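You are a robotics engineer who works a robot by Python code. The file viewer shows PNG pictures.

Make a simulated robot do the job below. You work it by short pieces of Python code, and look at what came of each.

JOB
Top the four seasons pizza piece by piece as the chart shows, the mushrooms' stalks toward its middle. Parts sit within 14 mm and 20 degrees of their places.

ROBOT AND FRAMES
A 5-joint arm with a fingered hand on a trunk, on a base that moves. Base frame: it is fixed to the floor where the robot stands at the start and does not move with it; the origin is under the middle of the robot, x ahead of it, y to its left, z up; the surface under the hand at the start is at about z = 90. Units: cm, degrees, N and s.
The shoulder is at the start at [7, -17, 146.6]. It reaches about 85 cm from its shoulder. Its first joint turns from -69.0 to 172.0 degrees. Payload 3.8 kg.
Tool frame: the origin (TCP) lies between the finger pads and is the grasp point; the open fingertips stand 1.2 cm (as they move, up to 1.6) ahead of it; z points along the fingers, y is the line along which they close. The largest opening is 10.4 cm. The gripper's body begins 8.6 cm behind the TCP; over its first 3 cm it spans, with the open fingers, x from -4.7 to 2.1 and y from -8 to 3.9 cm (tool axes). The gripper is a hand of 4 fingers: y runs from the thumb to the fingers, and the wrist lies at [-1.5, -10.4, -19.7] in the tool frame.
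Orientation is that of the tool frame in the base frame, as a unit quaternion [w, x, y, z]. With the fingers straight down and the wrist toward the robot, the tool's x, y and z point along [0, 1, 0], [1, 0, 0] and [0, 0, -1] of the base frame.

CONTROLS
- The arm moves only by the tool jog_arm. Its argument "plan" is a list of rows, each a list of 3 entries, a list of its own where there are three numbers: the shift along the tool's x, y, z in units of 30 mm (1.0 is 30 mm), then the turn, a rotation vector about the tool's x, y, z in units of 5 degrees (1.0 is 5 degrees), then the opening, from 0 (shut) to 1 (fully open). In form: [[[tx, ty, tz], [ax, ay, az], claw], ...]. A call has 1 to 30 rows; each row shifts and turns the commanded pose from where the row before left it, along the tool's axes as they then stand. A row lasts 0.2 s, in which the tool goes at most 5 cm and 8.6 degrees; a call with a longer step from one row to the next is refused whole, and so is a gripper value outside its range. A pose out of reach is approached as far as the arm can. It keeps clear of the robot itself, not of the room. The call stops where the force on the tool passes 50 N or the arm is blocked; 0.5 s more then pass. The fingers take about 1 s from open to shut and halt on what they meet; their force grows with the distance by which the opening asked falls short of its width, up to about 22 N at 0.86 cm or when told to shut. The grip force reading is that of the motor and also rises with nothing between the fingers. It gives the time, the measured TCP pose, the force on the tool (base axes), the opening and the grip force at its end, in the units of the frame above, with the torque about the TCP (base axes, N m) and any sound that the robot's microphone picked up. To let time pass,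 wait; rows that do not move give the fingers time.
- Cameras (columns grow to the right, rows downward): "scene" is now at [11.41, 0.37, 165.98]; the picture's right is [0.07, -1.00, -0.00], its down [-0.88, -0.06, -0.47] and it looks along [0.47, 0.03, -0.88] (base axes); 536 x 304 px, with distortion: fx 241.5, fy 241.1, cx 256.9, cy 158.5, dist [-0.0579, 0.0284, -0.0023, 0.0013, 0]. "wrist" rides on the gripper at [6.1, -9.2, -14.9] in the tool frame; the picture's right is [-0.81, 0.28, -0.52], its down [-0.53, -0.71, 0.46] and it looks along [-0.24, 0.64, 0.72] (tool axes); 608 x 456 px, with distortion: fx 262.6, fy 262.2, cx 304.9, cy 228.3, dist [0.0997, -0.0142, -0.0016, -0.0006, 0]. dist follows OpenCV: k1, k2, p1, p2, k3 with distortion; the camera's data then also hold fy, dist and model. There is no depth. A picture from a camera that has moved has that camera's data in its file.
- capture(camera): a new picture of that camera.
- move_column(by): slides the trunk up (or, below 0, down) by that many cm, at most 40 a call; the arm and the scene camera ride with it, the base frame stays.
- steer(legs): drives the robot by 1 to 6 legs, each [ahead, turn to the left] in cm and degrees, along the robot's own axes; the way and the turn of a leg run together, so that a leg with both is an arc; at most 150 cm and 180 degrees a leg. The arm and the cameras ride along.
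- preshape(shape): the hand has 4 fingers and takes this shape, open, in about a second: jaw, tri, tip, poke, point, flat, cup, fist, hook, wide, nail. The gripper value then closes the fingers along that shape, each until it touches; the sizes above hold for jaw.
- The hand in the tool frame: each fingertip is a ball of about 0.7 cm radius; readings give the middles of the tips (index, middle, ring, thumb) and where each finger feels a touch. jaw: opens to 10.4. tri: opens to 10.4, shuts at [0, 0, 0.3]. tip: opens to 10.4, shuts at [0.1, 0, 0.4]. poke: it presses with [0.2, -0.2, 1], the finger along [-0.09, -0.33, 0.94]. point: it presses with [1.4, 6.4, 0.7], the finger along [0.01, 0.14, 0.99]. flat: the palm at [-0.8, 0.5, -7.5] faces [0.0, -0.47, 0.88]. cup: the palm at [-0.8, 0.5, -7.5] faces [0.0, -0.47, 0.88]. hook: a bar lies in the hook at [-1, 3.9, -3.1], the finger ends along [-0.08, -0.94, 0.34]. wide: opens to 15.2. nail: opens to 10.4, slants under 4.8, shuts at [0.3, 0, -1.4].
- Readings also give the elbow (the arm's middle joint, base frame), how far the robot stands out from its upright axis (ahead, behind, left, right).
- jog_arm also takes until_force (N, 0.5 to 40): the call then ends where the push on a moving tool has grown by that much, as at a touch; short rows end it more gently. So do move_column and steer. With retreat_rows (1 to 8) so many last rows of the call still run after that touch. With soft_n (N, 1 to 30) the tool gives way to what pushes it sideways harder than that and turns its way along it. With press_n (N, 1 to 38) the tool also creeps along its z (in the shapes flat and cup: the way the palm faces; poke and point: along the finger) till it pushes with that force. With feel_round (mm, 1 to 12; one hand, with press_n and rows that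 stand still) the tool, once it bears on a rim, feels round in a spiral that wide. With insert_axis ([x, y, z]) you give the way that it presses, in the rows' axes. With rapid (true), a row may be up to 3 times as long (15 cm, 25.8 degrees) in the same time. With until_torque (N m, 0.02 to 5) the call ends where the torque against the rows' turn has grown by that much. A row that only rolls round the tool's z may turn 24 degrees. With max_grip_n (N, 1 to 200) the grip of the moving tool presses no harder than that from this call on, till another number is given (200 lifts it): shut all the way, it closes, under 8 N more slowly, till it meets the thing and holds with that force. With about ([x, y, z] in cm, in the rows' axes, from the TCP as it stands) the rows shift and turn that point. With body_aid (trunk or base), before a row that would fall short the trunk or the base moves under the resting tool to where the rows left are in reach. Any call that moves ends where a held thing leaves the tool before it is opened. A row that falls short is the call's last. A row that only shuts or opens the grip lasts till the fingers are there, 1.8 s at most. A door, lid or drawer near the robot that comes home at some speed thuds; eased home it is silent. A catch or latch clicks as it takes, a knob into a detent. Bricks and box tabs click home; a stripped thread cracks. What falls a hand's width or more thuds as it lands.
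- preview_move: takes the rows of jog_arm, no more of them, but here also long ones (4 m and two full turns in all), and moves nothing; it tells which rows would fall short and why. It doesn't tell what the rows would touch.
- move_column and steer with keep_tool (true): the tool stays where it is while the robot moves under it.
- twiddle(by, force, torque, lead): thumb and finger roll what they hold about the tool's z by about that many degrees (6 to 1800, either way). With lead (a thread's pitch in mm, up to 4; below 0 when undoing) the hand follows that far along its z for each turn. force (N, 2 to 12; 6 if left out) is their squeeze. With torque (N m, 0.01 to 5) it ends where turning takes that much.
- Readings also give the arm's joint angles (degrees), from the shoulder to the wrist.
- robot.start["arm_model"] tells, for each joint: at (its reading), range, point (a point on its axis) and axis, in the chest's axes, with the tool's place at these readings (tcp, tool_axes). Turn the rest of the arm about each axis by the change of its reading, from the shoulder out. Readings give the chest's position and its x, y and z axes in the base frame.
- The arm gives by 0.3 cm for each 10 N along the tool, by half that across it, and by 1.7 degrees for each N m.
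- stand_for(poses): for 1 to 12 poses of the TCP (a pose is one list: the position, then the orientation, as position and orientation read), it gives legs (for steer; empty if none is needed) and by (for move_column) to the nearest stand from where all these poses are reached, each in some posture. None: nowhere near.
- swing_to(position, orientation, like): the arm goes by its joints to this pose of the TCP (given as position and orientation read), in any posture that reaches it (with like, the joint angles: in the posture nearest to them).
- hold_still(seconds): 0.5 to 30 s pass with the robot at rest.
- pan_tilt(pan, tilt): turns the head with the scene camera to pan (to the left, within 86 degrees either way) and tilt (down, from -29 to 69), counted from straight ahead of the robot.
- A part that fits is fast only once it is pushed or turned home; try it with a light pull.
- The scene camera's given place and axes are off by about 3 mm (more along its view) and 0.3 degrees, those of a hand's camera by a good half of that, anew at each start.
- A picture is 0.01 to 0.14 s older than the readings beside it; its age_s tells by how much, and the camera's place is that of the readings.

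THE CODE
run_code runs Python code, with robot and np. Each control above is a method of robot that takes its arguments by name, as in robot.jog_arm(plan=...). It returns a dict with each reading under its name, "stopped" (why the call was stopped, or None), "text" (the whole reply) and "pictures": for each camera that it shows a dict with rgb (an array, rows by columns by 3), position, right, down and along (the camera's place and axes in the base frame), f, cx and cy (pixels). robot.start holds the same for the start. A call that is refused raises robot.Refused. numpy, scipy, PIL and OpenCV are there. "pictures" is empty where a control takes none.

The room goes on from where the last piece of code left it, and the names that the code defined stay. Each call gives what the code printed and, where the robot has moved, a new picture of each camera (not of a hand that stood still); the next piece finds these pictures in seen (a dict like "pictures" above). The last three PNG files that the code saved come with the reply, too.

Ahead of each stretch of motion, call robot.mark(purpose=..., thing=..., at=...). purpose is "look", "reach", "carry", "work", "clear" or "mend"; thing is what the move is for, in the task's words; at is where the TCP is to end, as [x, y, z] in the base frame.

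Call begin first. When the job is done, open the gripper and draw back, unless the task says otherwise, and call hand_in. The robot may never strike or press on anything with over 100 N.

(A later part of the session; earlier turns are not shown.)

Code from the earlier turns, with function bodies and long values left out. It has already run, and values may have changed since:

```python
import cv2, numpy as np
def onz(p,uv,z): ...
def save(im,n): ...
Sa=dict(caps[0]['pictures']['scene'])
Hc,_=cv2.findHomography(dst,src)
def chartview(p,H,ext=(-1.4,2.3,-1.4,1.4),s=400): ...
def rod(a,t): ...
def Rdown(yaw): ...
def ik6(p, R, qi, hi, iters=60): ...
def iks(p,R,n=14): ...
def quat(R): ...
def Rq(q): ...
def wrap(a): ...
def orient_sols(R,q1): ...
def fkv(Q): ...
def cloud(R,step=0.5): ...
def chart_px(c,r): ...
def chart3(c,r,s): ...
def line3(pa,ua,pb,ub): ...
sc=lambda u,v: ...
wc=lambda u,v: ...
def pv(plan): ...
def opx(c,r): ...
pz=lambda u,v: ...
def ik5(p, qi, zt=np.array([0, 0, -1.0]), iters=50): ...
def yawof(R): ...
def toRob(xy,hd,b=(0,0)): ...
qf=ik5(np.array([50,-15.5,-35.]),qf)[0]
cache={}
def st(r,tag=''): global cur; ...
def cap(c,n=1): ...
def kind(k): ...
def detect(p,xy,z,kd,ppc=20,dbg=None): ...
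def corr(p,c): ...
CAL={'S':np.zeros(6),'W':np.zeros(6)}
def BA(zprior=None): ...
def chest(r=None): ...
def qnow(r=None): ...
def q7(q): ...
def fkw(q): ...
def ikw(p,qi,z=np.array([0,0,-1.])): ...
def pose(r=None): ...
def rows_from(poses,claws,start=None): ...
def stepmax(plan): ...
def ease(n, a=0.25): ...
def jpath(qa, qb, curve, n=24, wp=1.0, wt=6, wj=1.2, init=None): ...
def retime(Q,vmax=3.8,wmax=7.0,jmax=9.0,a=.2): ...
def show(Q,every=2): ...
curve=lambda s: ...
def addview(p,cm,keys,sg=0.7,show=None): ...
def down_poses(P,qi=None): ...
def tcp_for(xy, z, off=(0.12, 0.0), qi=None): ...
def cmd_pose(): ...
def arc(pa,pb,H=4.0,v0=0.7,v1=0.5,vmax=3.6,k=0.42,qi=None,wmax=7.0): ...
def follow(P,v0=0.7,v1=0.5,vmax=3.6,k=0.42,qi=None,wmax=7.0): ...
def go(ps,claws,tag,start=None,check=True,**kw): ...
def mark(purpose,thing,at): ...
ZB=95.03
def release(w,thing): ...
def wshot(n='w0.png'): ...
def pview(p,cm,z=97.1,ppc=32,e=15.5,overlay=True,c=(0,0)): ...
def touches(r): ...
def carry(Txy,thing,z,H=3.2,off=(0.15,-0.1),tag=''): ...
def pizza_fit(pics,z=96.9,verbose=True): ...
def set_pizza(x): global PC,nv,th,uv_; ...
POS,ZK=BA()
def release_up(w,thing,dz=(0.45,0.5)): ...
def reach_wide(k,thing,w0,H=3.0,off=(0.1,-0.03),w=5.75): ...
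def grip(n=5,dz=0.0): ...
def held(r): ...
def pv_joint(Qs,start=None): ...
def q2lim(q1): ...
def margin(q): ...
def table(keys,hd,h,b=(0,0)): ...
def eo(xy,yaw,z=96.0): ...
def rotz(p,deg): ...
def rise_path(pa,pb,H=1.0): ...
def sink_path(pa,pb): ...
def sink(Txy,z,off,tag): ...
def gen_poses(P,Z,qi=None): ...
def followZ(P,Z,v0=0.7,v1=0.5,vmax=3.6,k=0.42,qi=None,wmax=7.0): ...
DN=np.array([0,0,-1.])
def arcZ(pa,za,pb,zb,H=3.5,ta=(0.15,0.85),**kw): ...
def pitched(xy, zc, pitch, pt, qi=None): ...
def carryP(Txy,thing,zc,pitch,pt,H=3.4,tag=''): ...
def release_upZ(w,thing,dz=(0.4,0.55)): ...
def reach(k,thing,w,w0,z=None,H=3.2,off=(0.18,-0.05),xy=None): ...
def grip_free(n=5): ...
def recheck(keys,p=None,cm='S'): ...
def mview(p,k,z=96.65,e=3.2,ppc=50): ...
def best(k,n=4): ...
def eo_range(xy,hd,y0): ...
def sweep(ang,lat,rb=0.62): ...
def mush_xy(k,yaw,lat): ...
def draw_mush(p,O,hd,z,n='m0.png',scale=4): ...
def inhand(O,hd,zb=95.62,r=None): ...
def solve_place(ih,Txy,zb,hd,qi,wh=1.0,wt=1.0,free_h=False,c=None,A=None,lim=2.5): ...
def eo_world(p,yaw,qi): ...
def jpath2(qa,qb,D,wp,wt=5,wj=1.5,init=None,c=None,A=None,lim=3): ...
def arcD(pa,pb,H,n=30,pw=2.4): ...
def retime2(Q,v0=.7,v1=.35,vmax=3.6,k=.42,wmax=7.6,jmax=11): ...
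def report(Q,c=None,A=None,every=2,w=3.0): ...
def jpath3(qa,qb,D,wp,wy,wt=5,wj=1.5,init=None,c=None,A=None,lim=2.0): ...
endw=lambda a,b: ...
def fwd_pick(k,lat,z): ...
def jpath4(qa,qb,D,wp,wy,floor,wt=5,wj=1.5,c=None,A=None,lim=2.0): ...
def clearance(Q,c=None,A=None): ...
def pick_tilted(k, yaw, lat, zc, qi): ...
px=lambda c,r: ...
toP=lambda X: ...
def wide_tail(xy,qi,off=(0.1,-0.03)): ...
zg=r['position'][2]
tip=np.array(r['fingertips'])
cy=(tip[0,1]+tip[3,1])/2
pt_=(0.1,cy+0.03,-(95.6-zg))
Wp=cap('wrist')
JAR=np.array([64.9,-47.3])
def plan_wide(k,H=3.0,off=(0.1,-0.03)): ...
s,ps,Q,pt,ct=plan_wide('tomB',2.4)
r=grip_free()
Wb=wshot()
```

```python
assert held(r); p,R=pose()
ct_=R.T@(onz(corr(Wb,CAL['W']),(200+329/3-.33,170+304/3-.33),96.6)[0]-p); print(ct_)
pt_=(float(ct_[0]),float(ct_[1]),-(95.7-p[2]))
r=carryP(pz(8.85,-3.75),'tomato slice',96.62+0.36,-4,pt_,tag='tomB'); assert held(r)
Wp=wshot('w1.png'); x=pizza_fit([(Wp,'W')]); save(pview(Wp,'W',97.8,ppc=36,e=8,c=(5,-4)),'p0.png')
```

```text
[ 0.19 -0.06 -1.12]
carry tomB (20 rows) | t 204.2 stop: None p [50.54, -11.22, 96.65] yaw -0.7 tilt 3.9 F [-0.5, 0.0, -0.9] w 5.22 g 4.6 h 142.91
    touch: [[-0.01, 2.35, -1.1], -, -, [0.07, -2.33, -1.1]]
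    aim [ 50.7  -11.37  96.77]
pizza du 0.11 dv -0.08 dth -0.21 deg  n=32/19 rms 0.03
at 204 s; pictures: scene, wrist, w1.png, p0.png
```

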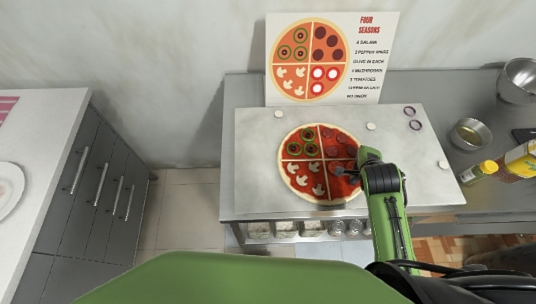

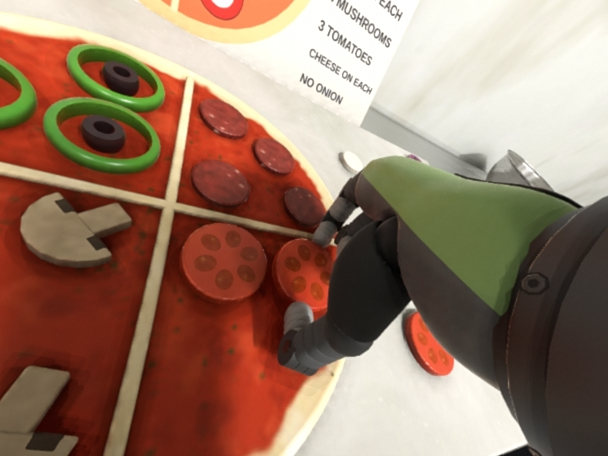

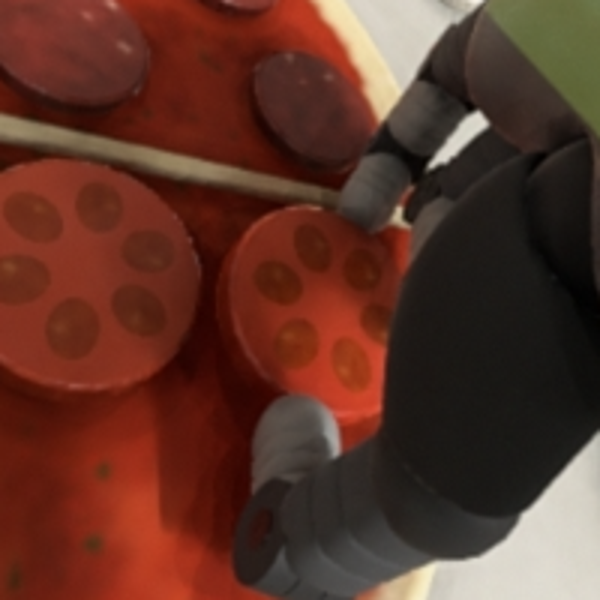

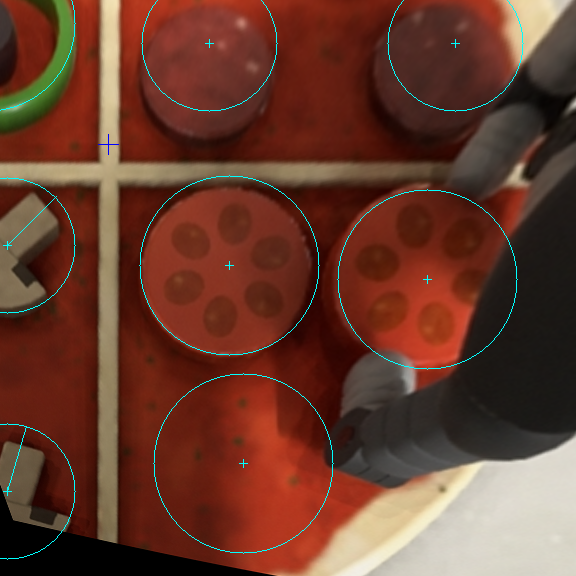

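```python
r=release_upZ(5.85,'tomato slice',dz=(0.45,0.55))
Wp=cap('wrist'); x=pizza_fit([(Wp,'W')]); save(pview(Wp,'W',97.45,ppc=36,e=8,c=(5,-4)),'p0.png')
s,ps,Q,pt,ct=plan_wide('tomC',2.0)
mark('reach','tomato slice',pt[-1][0])
r=go(ps+pt,np.r_[np.full(len(ps),5.85/10.4),ct],'reach tomC',s); print(pt[-1][0],r['fingertips'])
r=grip_free(); Wb=wshot()
```

```text
release (2 rows) | t 205.0 stop: None p [50.67, -11.39, 97.75] yaw -1.3 tilt 4.1 F [-0.6, 0.1, -0.1] w 5.61 g 0.0 h 142.91
pizza du -0.00 dv -0.10 dth -0.18 deg  n=35/15 rms 0.01
reach tomC (15 rows) | t 208.5 stop: None p [52.12, -24.2, 95.22] yaw -34.2 tilt 0.1 F [-0.3, -0.3, -0.2] w 5.08 g 0.1 h 142.91
[ 52.11 -24.16  95.13] [[0.15, 3.22, -1.18], [-0.85, -0.39, -4.72], [-2.47, -0.7, -5.52], [0.05, -3.16, -1.2]]
shut | t 209.2 stop: None p [51.96, -24.17, 95.23] yaw -34.2 tilt 0.1 F [0.2, -0.5, -0.9] w 4.33 g 4.9 h 142.91
    touch [[0.14, 2.43, -1.21], None, None, [0.03, -2.45, -1.16]] tips [0.14, 2.85, -1.43] [0.09, -2.99, -1.36]
at 209 s; pictures: scene, wrist, p0.png, w0.png
```

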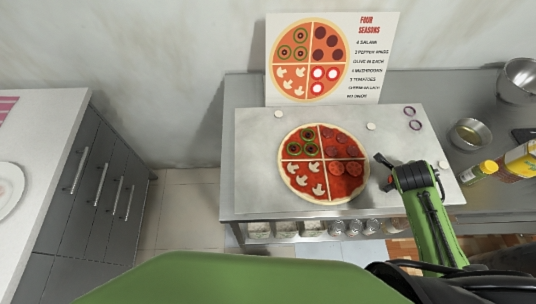

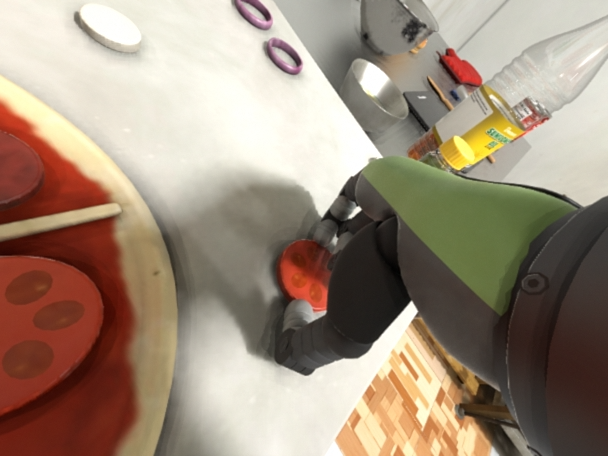

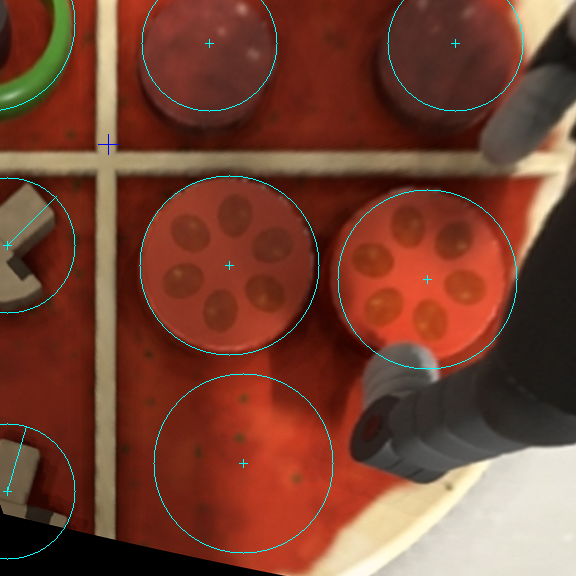

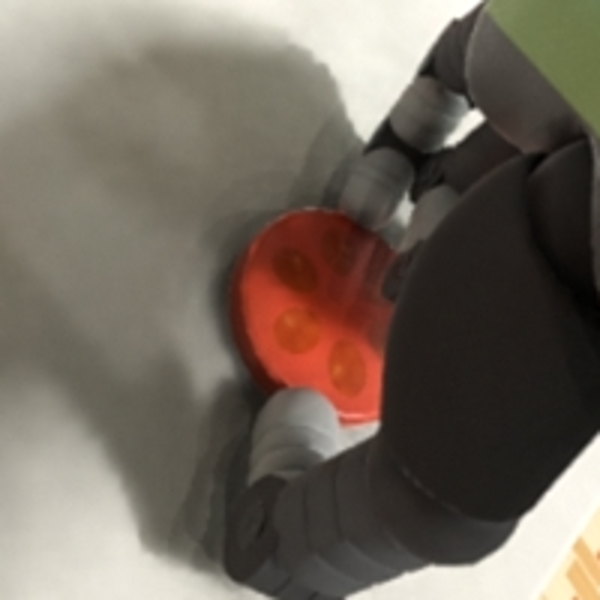

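```python
assert held(r); p,R=pose()
r=carryP(pz(3.75,-8.87),'tomato slice',96.62+0.5,-7,(0.08,-0.02,-(95.62-p[2])),H=3.2,tag='tomC'); assert held(r)
Wp=wshot('w1.png')
r=release_upZ(5.1,'tomato slice',dz=(0.35,0.6))
Wp=cap('wrist'); x=pizza_fit([(Wp,'W')]); save(pview(Wp,'W',97.45,ppc=36,e=8,c=(4,-5)),'p0.png')
_=recheck(['chA','chB','chC'])
```

```text
carry tomC (14 rows) | t 212.3 stop: None p [43.87, -8.73, 96.81] yaw 9.8 tilt 7.0 F [-0.2, 0.0, 0.3] w 4.23 g 5.4 h 142.91
    touch: [[0.13, 2.31, -1.17], -, -, [0.25, -2.4, -1.14]]
    aim [43.96 -8.67 96.74]
release (2 rows) | t 213.2 stop: None p [43.99, -8.59, 97.83] yaw 9.7 tilt 7.1 F [0.0, -0.1, 0.0] w 5.09 g 0.1 h 142.91
pizza du -0.01 dv 0.21 dth -0.28 deg  n=33/16 rms 0.03
chA [ 0.   -0.01] r1.41; chB [-0.08 -0.02] r1.39; chC [ 0.05 -0.01] r1.40;
at 213 s; pictures: scene, wrist, w1.png, p0.png
```

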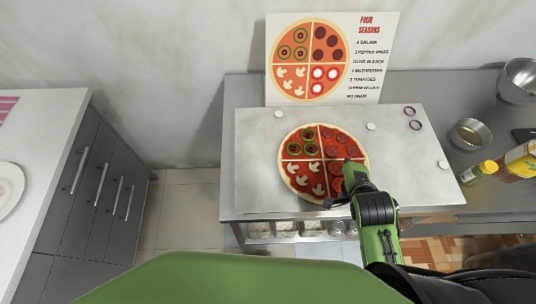

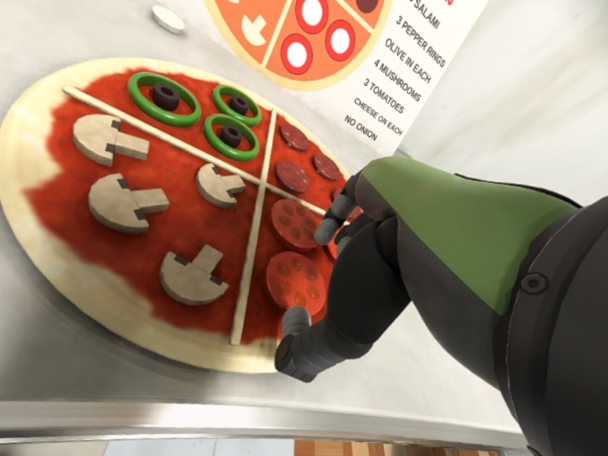

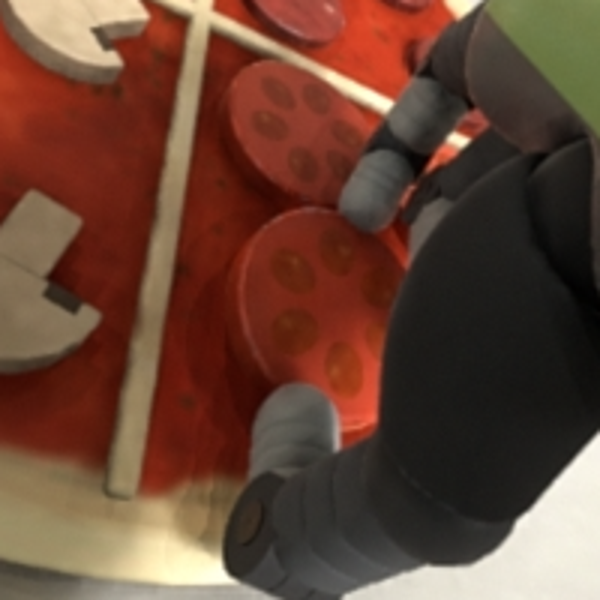

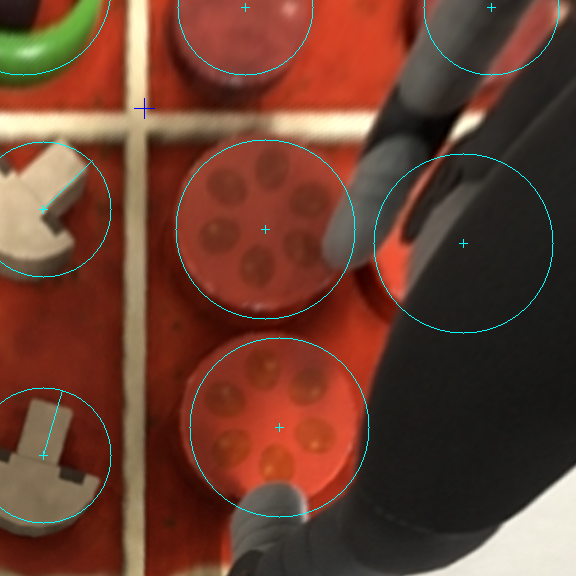

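```python
POS['chB']=np.array([69.45,-13.2])
r=reach('chB','cheese',4.1,5.1,z=ZB+0.05,H=3.0)
Wa=wshot('w1.png')
r=grip_free(); Wb=wshot()
Sn=cap('scene',3);pizza_fit([(Sn,'S')]);save(pview(Sn,'S',97.45,ppc=30),'p0.png')
```

```text
reach chB (17 rows) | t 217.1 stop: None p [69.53, -13.41, 95.14] yaw -11.8 tilt 0.2 F [-0.1, 0.1, 0.6] w 4.13 g 0.0 h 142.91
    aim [ 69.46 -13.39  95.08] tips [0.07, 2.63, -1.43] [0.07, -2.95, -1.48]
shut | t 218.6 stop: None p [69.46, -13.39, 95.21] yaw -11.8 tilt 0.2 F [-0.4, 0.1, 1.6] w 2.33 g 4.8 h 142.92
    touch [[-0.02, 1.37, -1.02], None, None, [-0.1, -1.46, -0.92]] tips [0.19, 1.8, -1.31] [0.12, -2.21, -1.47]
pizza du 0.00 dv -0.03 dth 0.10 deg  n=27/28 rms 0.04
at 219 s; pictures: scene, wrist, w1.png, w0.png, p0.png
```

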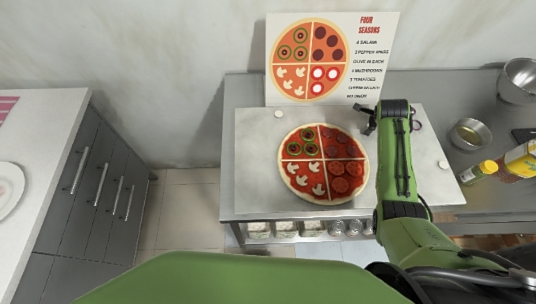

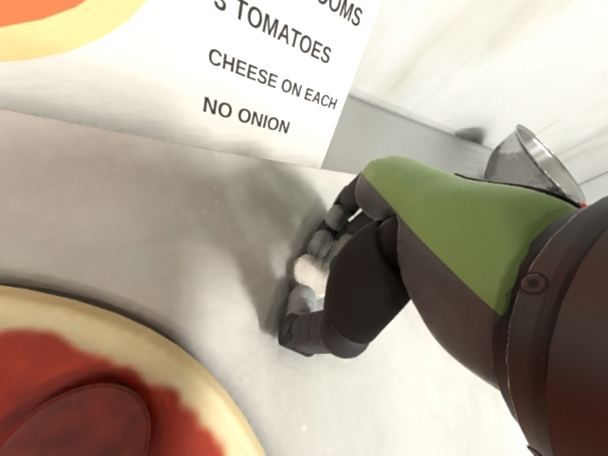

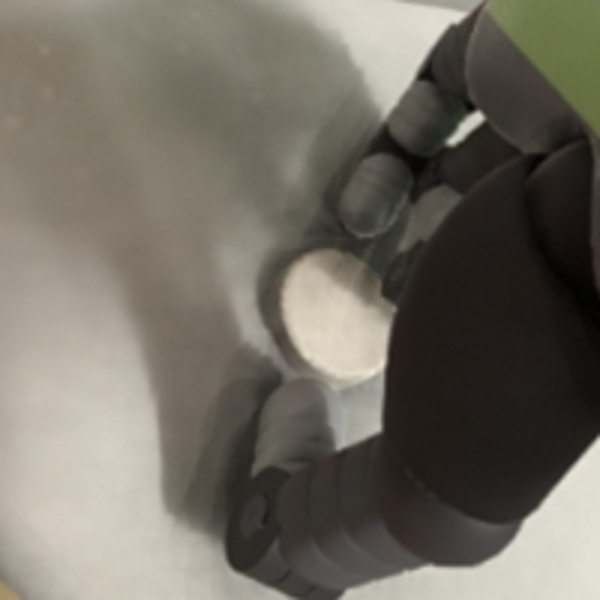

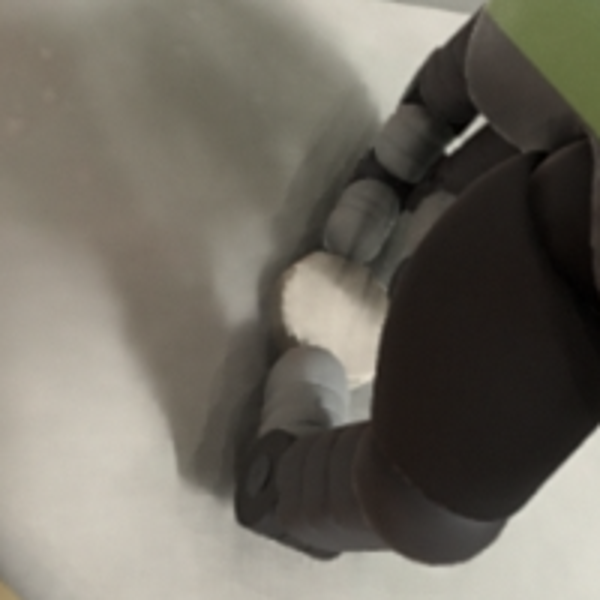

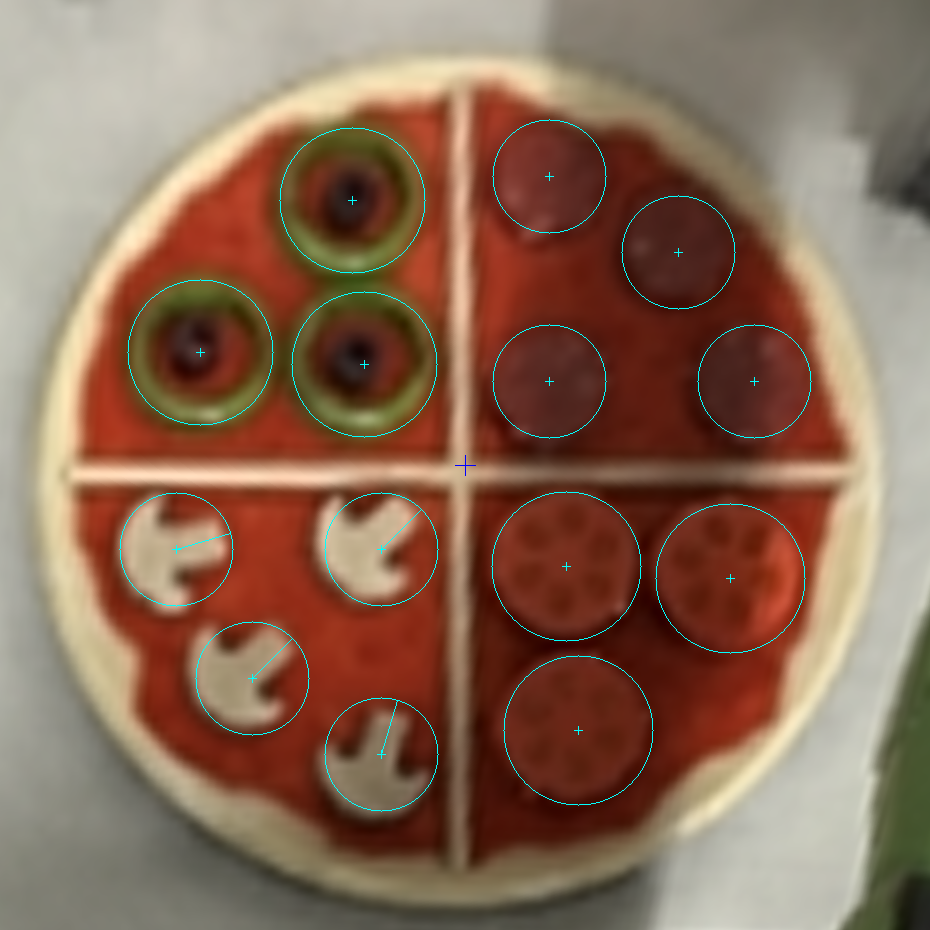

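```python
assert held(r); T=pz(3.33,-3.33); OFF=(0.05,-0.12)
r=carry(T,'cheese',97.3,H=3.0,off=OFF,tag='chB'); assert held(r)
s=cmd_pose(); ps,Q=down_poses([tcp_for(T,z,OFF) for z in s[0][2]-0.13*np.arange(1,8)])
r=go(ps,0,'set',s,until_force=2.0)
Wp=wshot('w1.png'); save(pview(Wp,'W',98.2,ppc=36,e=8,c=(4,-5)),'p0.png')
```

```text
carry chB (16 rows) | t 222.1 stop: None p [48.82, -6.14, 97.3] yaw 6.6 tilt 0.1 F [0.1, 0.0, 0.4] w 2.33 g 3.2 h 142.91
    touch: [[-0.02, 1.27, -1.05], -, -, [-0.01, -1.6, -0.85]]
    aim [48.89 -6.01 97.3 ]
set (7 rows) | t 224.1 stop: stopped in row 7: the force on the tool changed by as much as was asked; the commanded pose now lies on the row's line, as far along as the tool got p [48.85, -6.02, 96.63] yaw 7.1 tilt 0.0 F [1.1, 0.3, 1.4] w 2.36 g 3.4 h 142.91
    touch: [[-0.03, 1.33, -1.0], -, -, [0.01, -1.6, -0.88]]
at 224 s; pictures: scene, wrist, w1.png, p0.png
```

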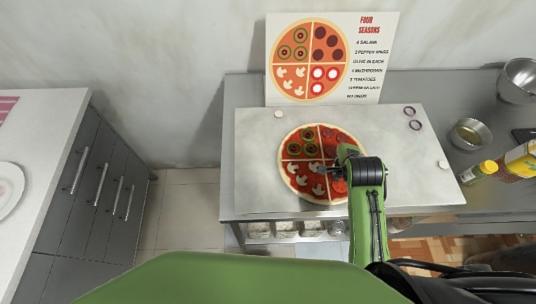

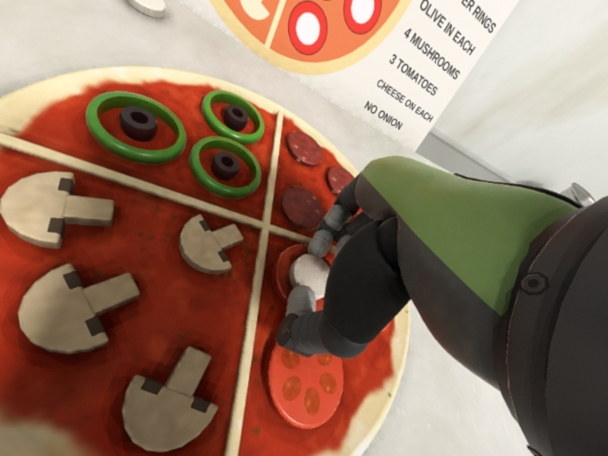

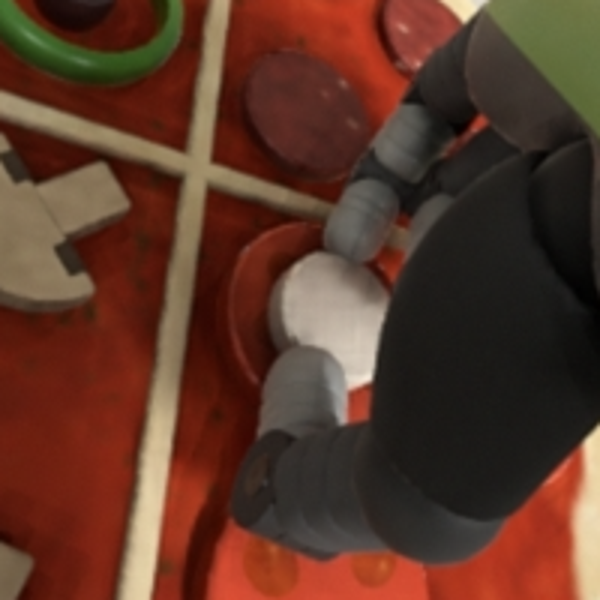

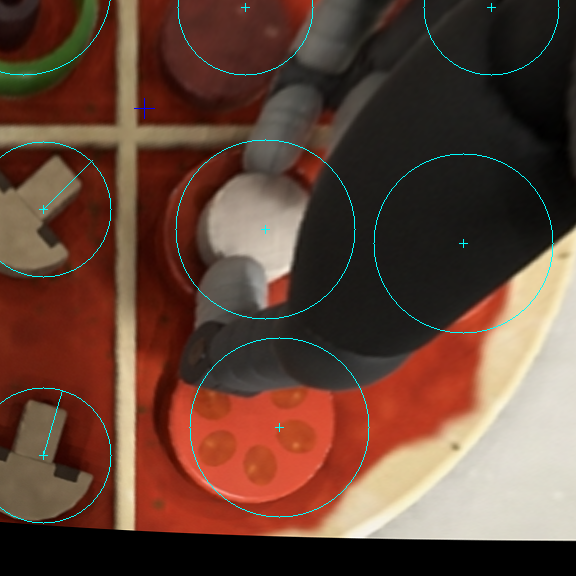

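```python
r=release_upZ(3.3,'cheese',dz=(0.2,0.6))
POS['chC']=np.array([63.45,-37.2])
q=ikw(np.r_[POS['chC'],ZB],cache['chC'])[0]; p,R=fkw(q)
print('jar gap',min(np.linalg.norm((p+R@np.array(k))[:2]-JAR)-2.3 for k in([0,6.5,-5],[2.4,5,-8],[-3,5,-7])),yawof(R))
r=reach('chC','cheese',4.1,3.3,z=ZB+0.08,H=2.8,off=(0.12,-0.12))
Wa=wshot('w1.png')
r=grip_free(); Wb=wshot()
Sn=cap('scene',3);pizza_fit([(Sn,'S')]);save(pview(Sn,'S',97.8,ppc=30),'p0.png')
```

```text
release (2 rows) | t 224.9 stop: None p [49.01, -5.88, 97.51] yaw 6.6 tilt 0.1 F [-0.1, -0.8, 0.1] w 3.17 g 0.0 h 142.91
jar gap 2.2714137469403424 -62.91532021293371
reach chC (20 rows) | t 229.4 stop: None p [63.31, -37.56, 95.1] yaw -63.5 tilt 0.1 F [-0.1, 0.0, 1.4] w 4.05 g 0.1 h 142.91
    aim [ 63.4  -37.36  95.11] tips [0.26, 2.71, -1.39] [0.13, -2.73, -1.46]
shut | t 230.7 stop: None p [63.32, -37.59, 95.07] yaw -63.5 tilt 0.1 F [0.0, -0.1, -0.1] w 2.57 g 5.0 h 142.91
    touch [[0.14, 1.41, -1.31], None, None, [0.25, -1.59, -1.28]] tips [0.3, 1.93, -1.41] [0.22, -2.22, -1.45]
pizza du 0.01 dv -0.04 dth 0.07 deg  n=27/22 rms 0.03
at 231 s; pictures: scene, wrist, w1.png, w0.png, p0.png
```

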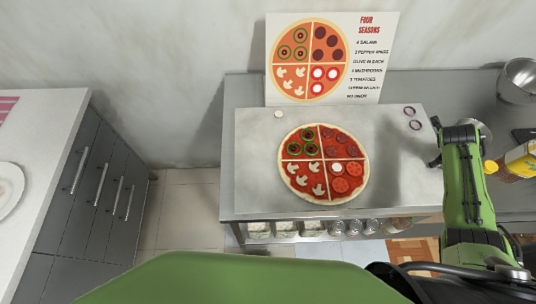

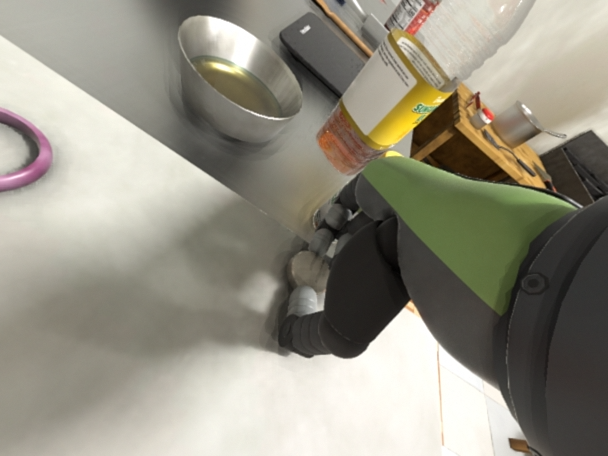

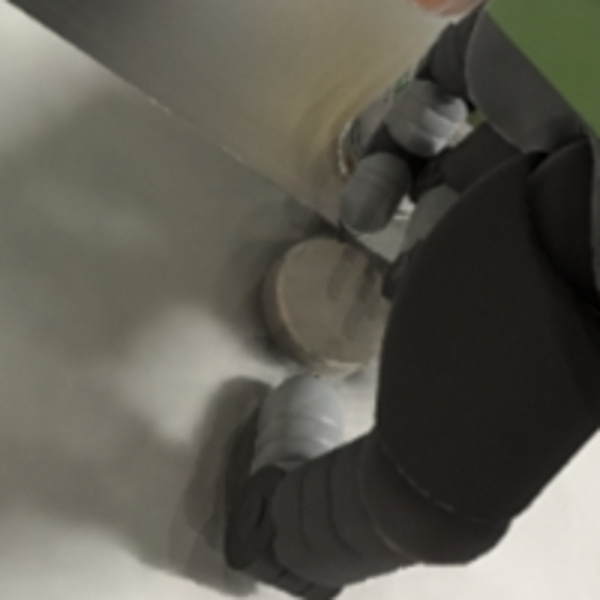

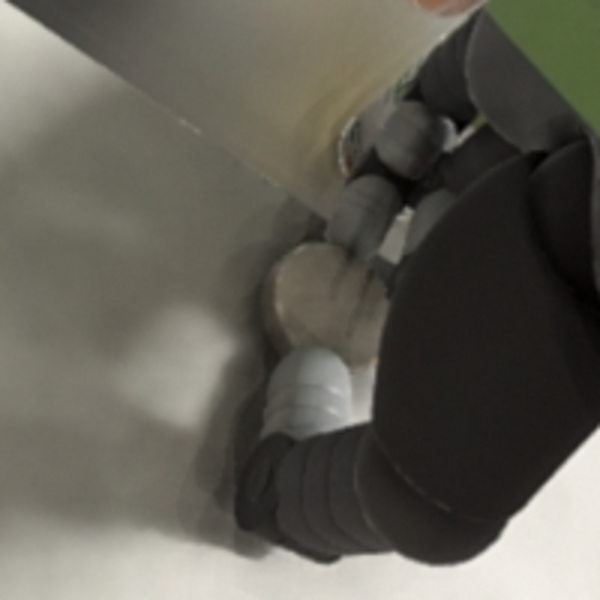

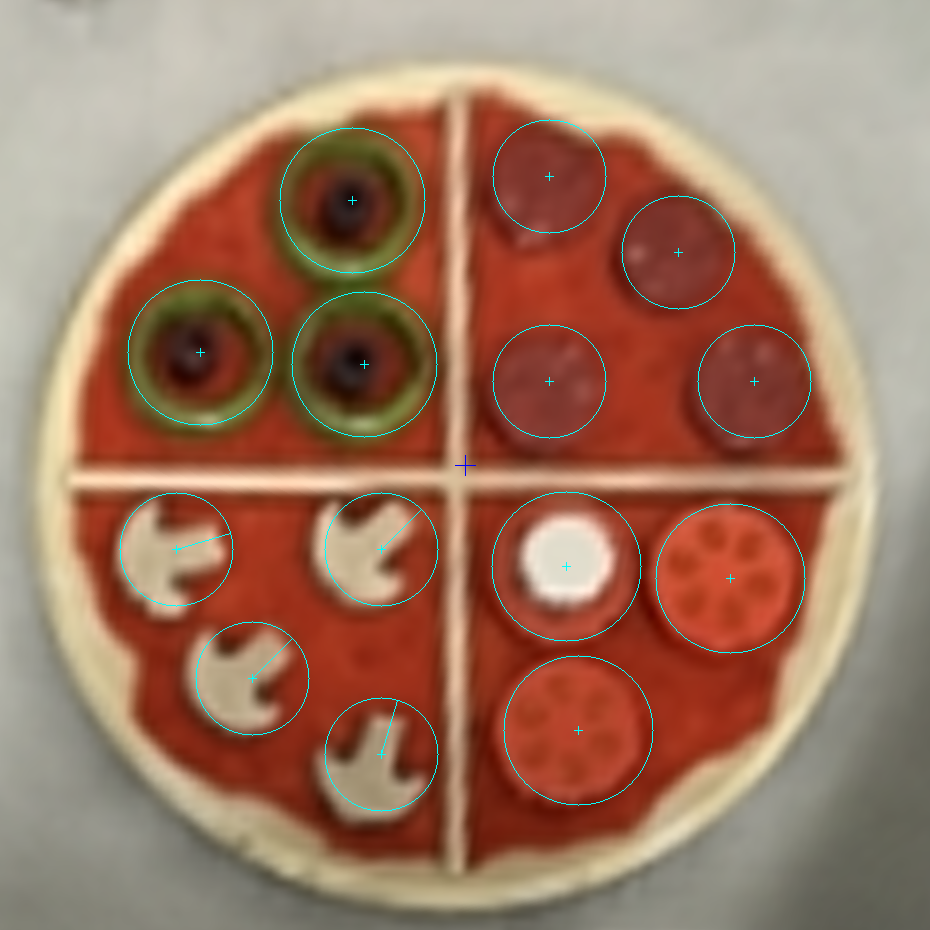

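```python
assert held(r)
r=carry(pz(8.75,-3.75),'cheese',96.68,H=3.4,off=(0.33,-0.08),tag='chC'); assert held(r)
Wp=wshot('w1.png')
r=release_upZ(3.4,'cheese',dz=(0.2,0.6))
Wp=cap('wrist'); save(pview(Wp,'W',97.9,ppc=36,e=8,c=(5,-5)),'p0.png')
POS['chA']=np.array([62.05,17.4])
r=reach('chA','cheese',4.1,3.4,z=ZB+0.05,H=3.8,off=(0.15,-0.08))
Wa=wshot()
```

```text
carry chC (18 rows) | t 234.7 stop: None p [50.67, -11.47, 96.69] yaw -4.5 tilt 0.2 F [0.2, 0.0, 0.4] w 2.44 g 5.3 h 142.92
    touch: [[0.19, 1.48, -1.16], -, -, [0.17, -1.57, -1.35]]
    aim [ 50.64 -11.43  96.68]
release (2 rows) | t 235.6 stop: None p [50.54, -11.52, 97.47] yaw -4.6 tilt 0.2 F [0.1, 0.6, 0.1] w 3.26 g 0.1 h 142.91
reach chA (19 rows) | t 239.7 stop: None p [62.19, 17.34, 94.97] yaw 36.0 tilt 0.1 F [-0.3, -0.1, 0.0] w 4.07 g 0.0 h 142.91
    aim [62.2  17.33 95.08] tips [0.21, 2.74, -1.39] [0.03, -2.78, -1.45]
at 240 s; pictures: scene, wrist, w1.png, p0.png, w0.png
```

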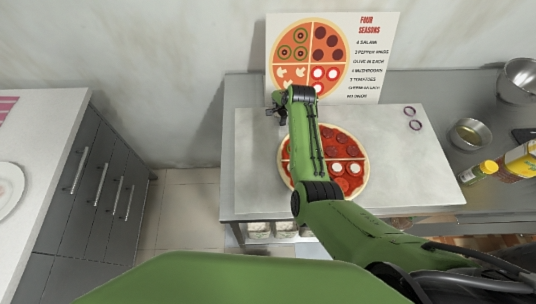

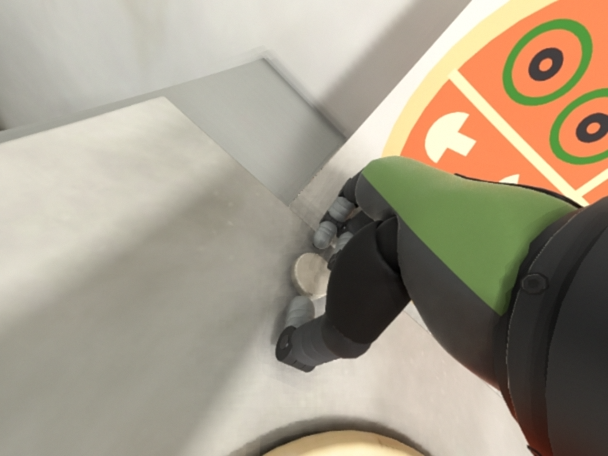

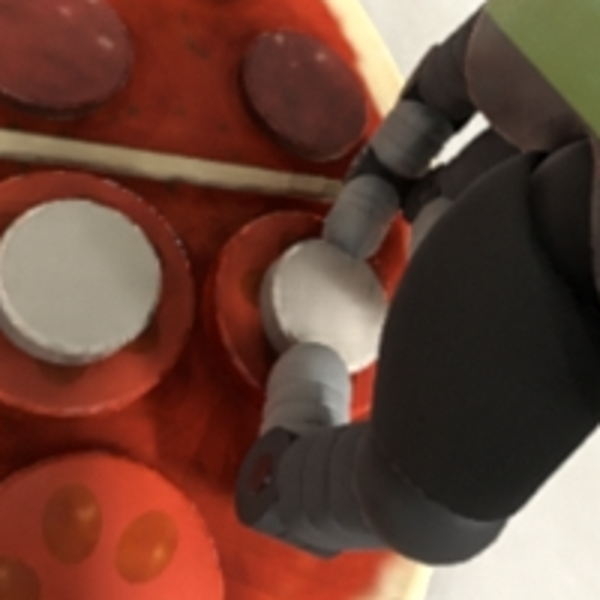

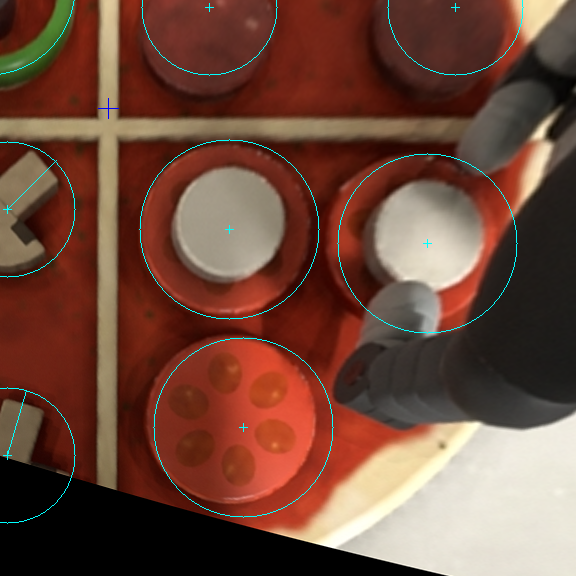

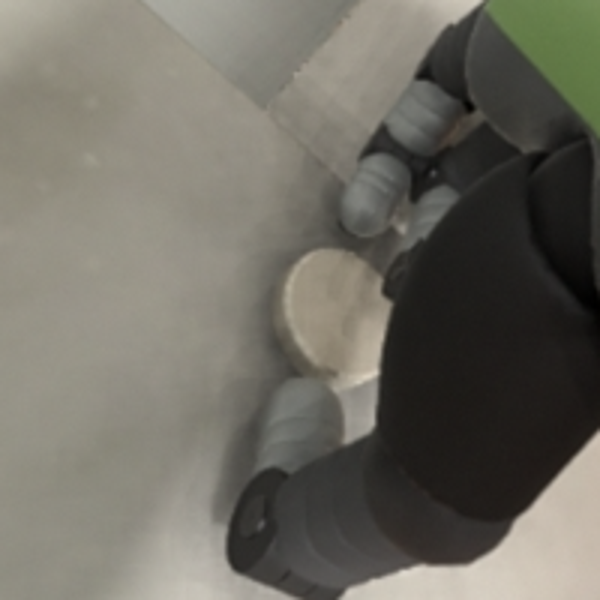

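```python
r=grip_free(); assert held(r)
r=carry(pz(3.6,-8.8),'cheese',96.64,H=4.6,off=(0.08,-0.1),tag='chA'); assert held(r)
Wp=wshot('w1.png'); save(pview(Wp,'W',97.9,ppc=36,e=8,c=(4,-5)),'p0.png')
```

```text
shut | t 241.2 stop: None p [62.1, 17.28, 95.07] yaw 36.0 tilt 0.1 F [-0.9, 0.5, 0.4] w 2.36 g 2.8 h 142.92
    touch [[0.03, 1.39, -0.95], None, None, [-0.15, -1.6, -1.0]] tips [0.34, 1.88, -1.28] [0.17, -2.22, -1.57]
carry chA (19 rows) | t 245.5 stop: None p [44.11, -8.54, 96.62] yaw 5.6 tilt 0.0 F [0.2, 0.9, 0.5] w 2.45 g 2.6 h 142.91
    touch: [[-0.06, 1.43, -0.99], -, -, [-0.01, -1.58, -0.98]]
    aim [43.99 -8.51 96.64]
at 246 s; pictures: scene, wrist, w1.png, p0.png
```

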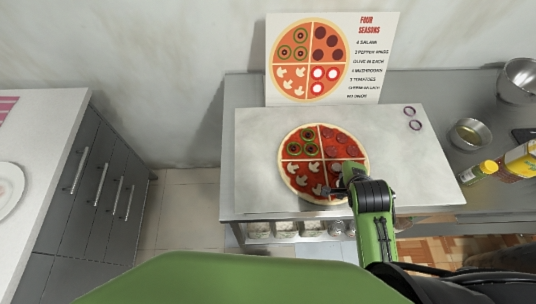

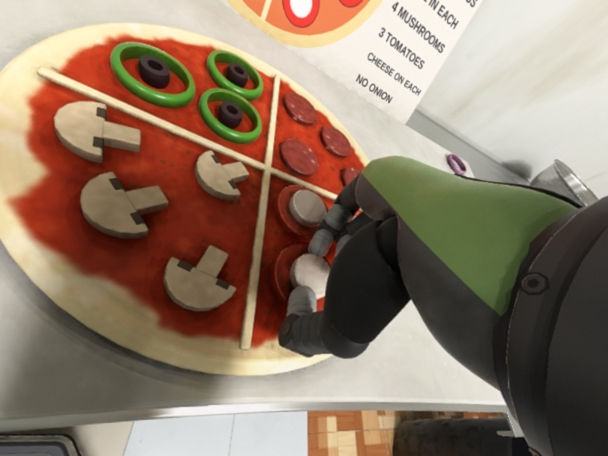

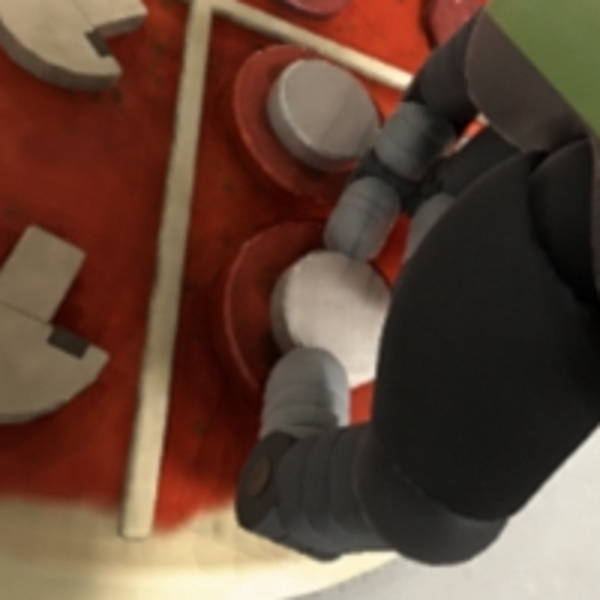

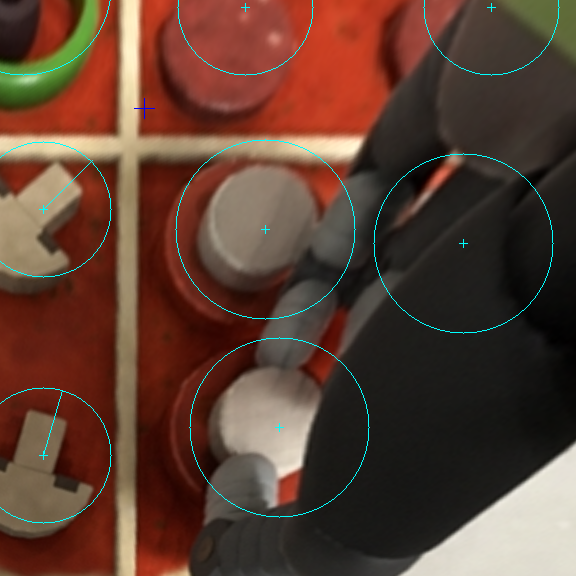

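```python
s=cmd_pose(); pe=np.array([56,-20,109.]); mark('clear','cheese',pe)
p1,Q1=down_poses([s[0]+[0,0,.2],s[0]+[0,0,.8]])
ps,Q=follow(rise_path(s[0]+[0,0,.8],pe,0.0),v0=1.0,v1=1.0,qi=Q1[-1]); n=len(ps); report(Q,every=3)
r=go(p1+ps,np.r_[[3.4/10.4]*2,np.interp(np.arange(n),[2,8],[3.4/10.4,1])],'draw back',s)
Sf=cap('scene',4); x=pizza_fit([(Sf,'S')]); Wf=cap('wrist',2)
save(np.hstack([pview(Sf,'S',97.3,ppc=24),chartview(Sa,Hc,(-1.19,1.18,-1.18,1.19),314)[:744,:744]]),'p0.png')
save(pview(Wf,'W',97.3,ppc=30),'p1.png')
```

```text
0 [-15  13 128 -77  22] [43.9 -8.5 98.4] tilt 0 yaw 5 low 99.0 elb [  9 -23 110]
3 [-12  15 135 -88  25] [ 44.2  -8.8 102.7] tilt 0 yaw 2 low 103.3 elb [ 11 -23 110]
6 [  -2   22  135 -102   38] [ 47.6 -12.  107.4] tilt 0 yaw -12 low 108.0 elb [ 18 -25 111]
9 [   5   28  127 -107   51] [ 52.4 -16.6 108.7] tilt 0 yaw -29 low 109.3 elb [ 23 -27 113]
12 [  10   31  119 -108   57] [ 55.4 -19.4 109. ] tilt 0 yaw -38 low 109.6 elb [ 25 -28 115]
13 [  11   31  118 -108   58] [ 56. -20. 109.] tilt 0 yaw -39 low 109.6 elb [ 26 -28 115]
draw back (16 rows) | t 249.8 stop: None p [56.09, -19.78, 109.1] yaw -39.2 tilt 0.3 F [-0.9, 0.2, 0.4] w 9.72 g 0.1 h 142.91
pizza du 0.01 dv -0.03 dth 0.11 deg  n=31/24 rms 0.03
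at 250 s; pictures: scene, wrist, p0.png, p1.png
```

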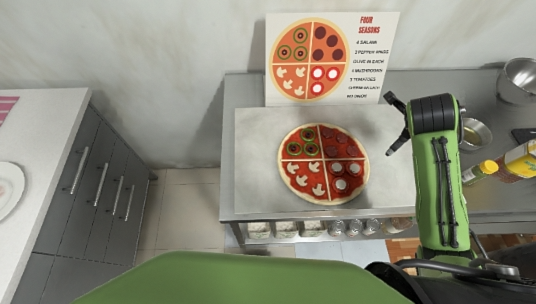

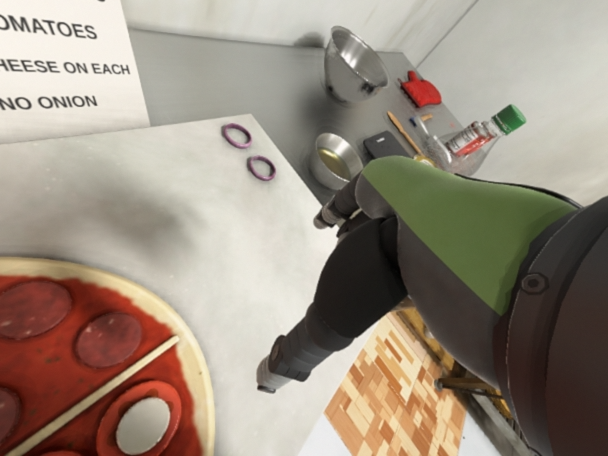

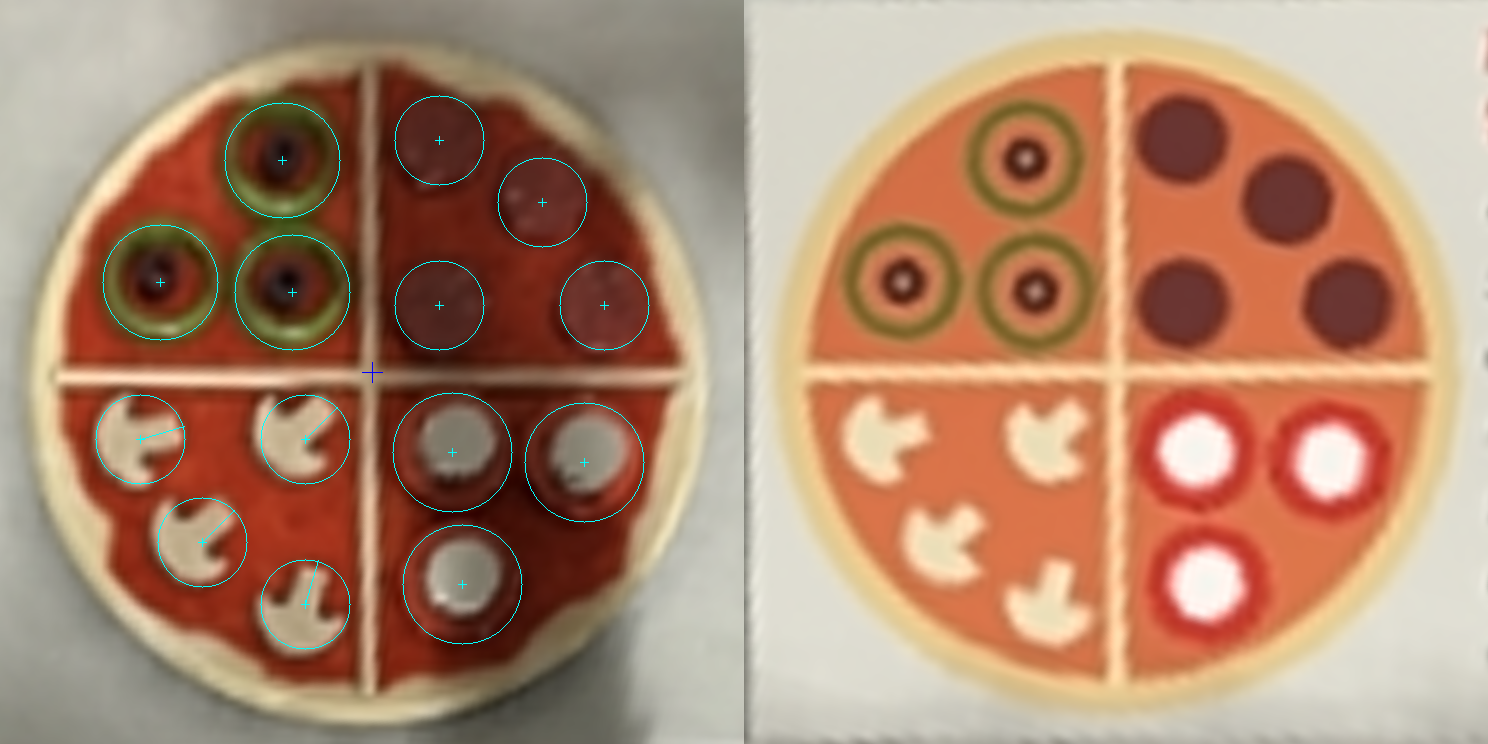

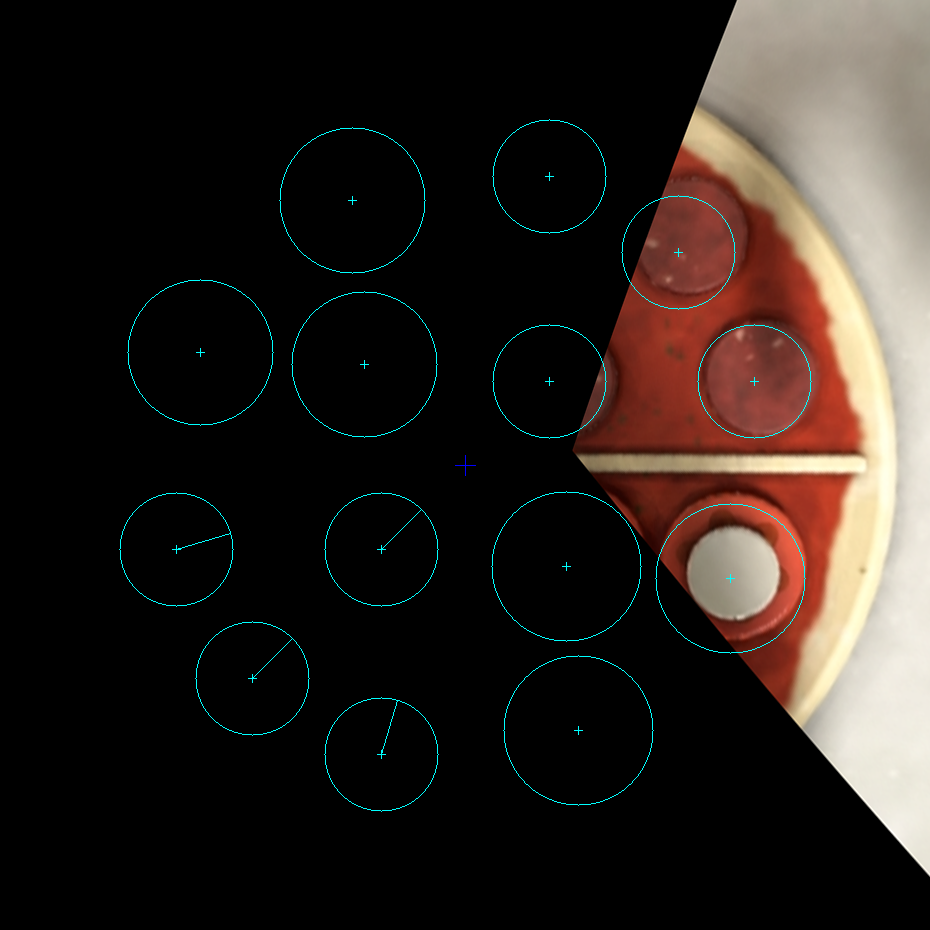

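Request:
hand_in()

```text
Handed in.
```

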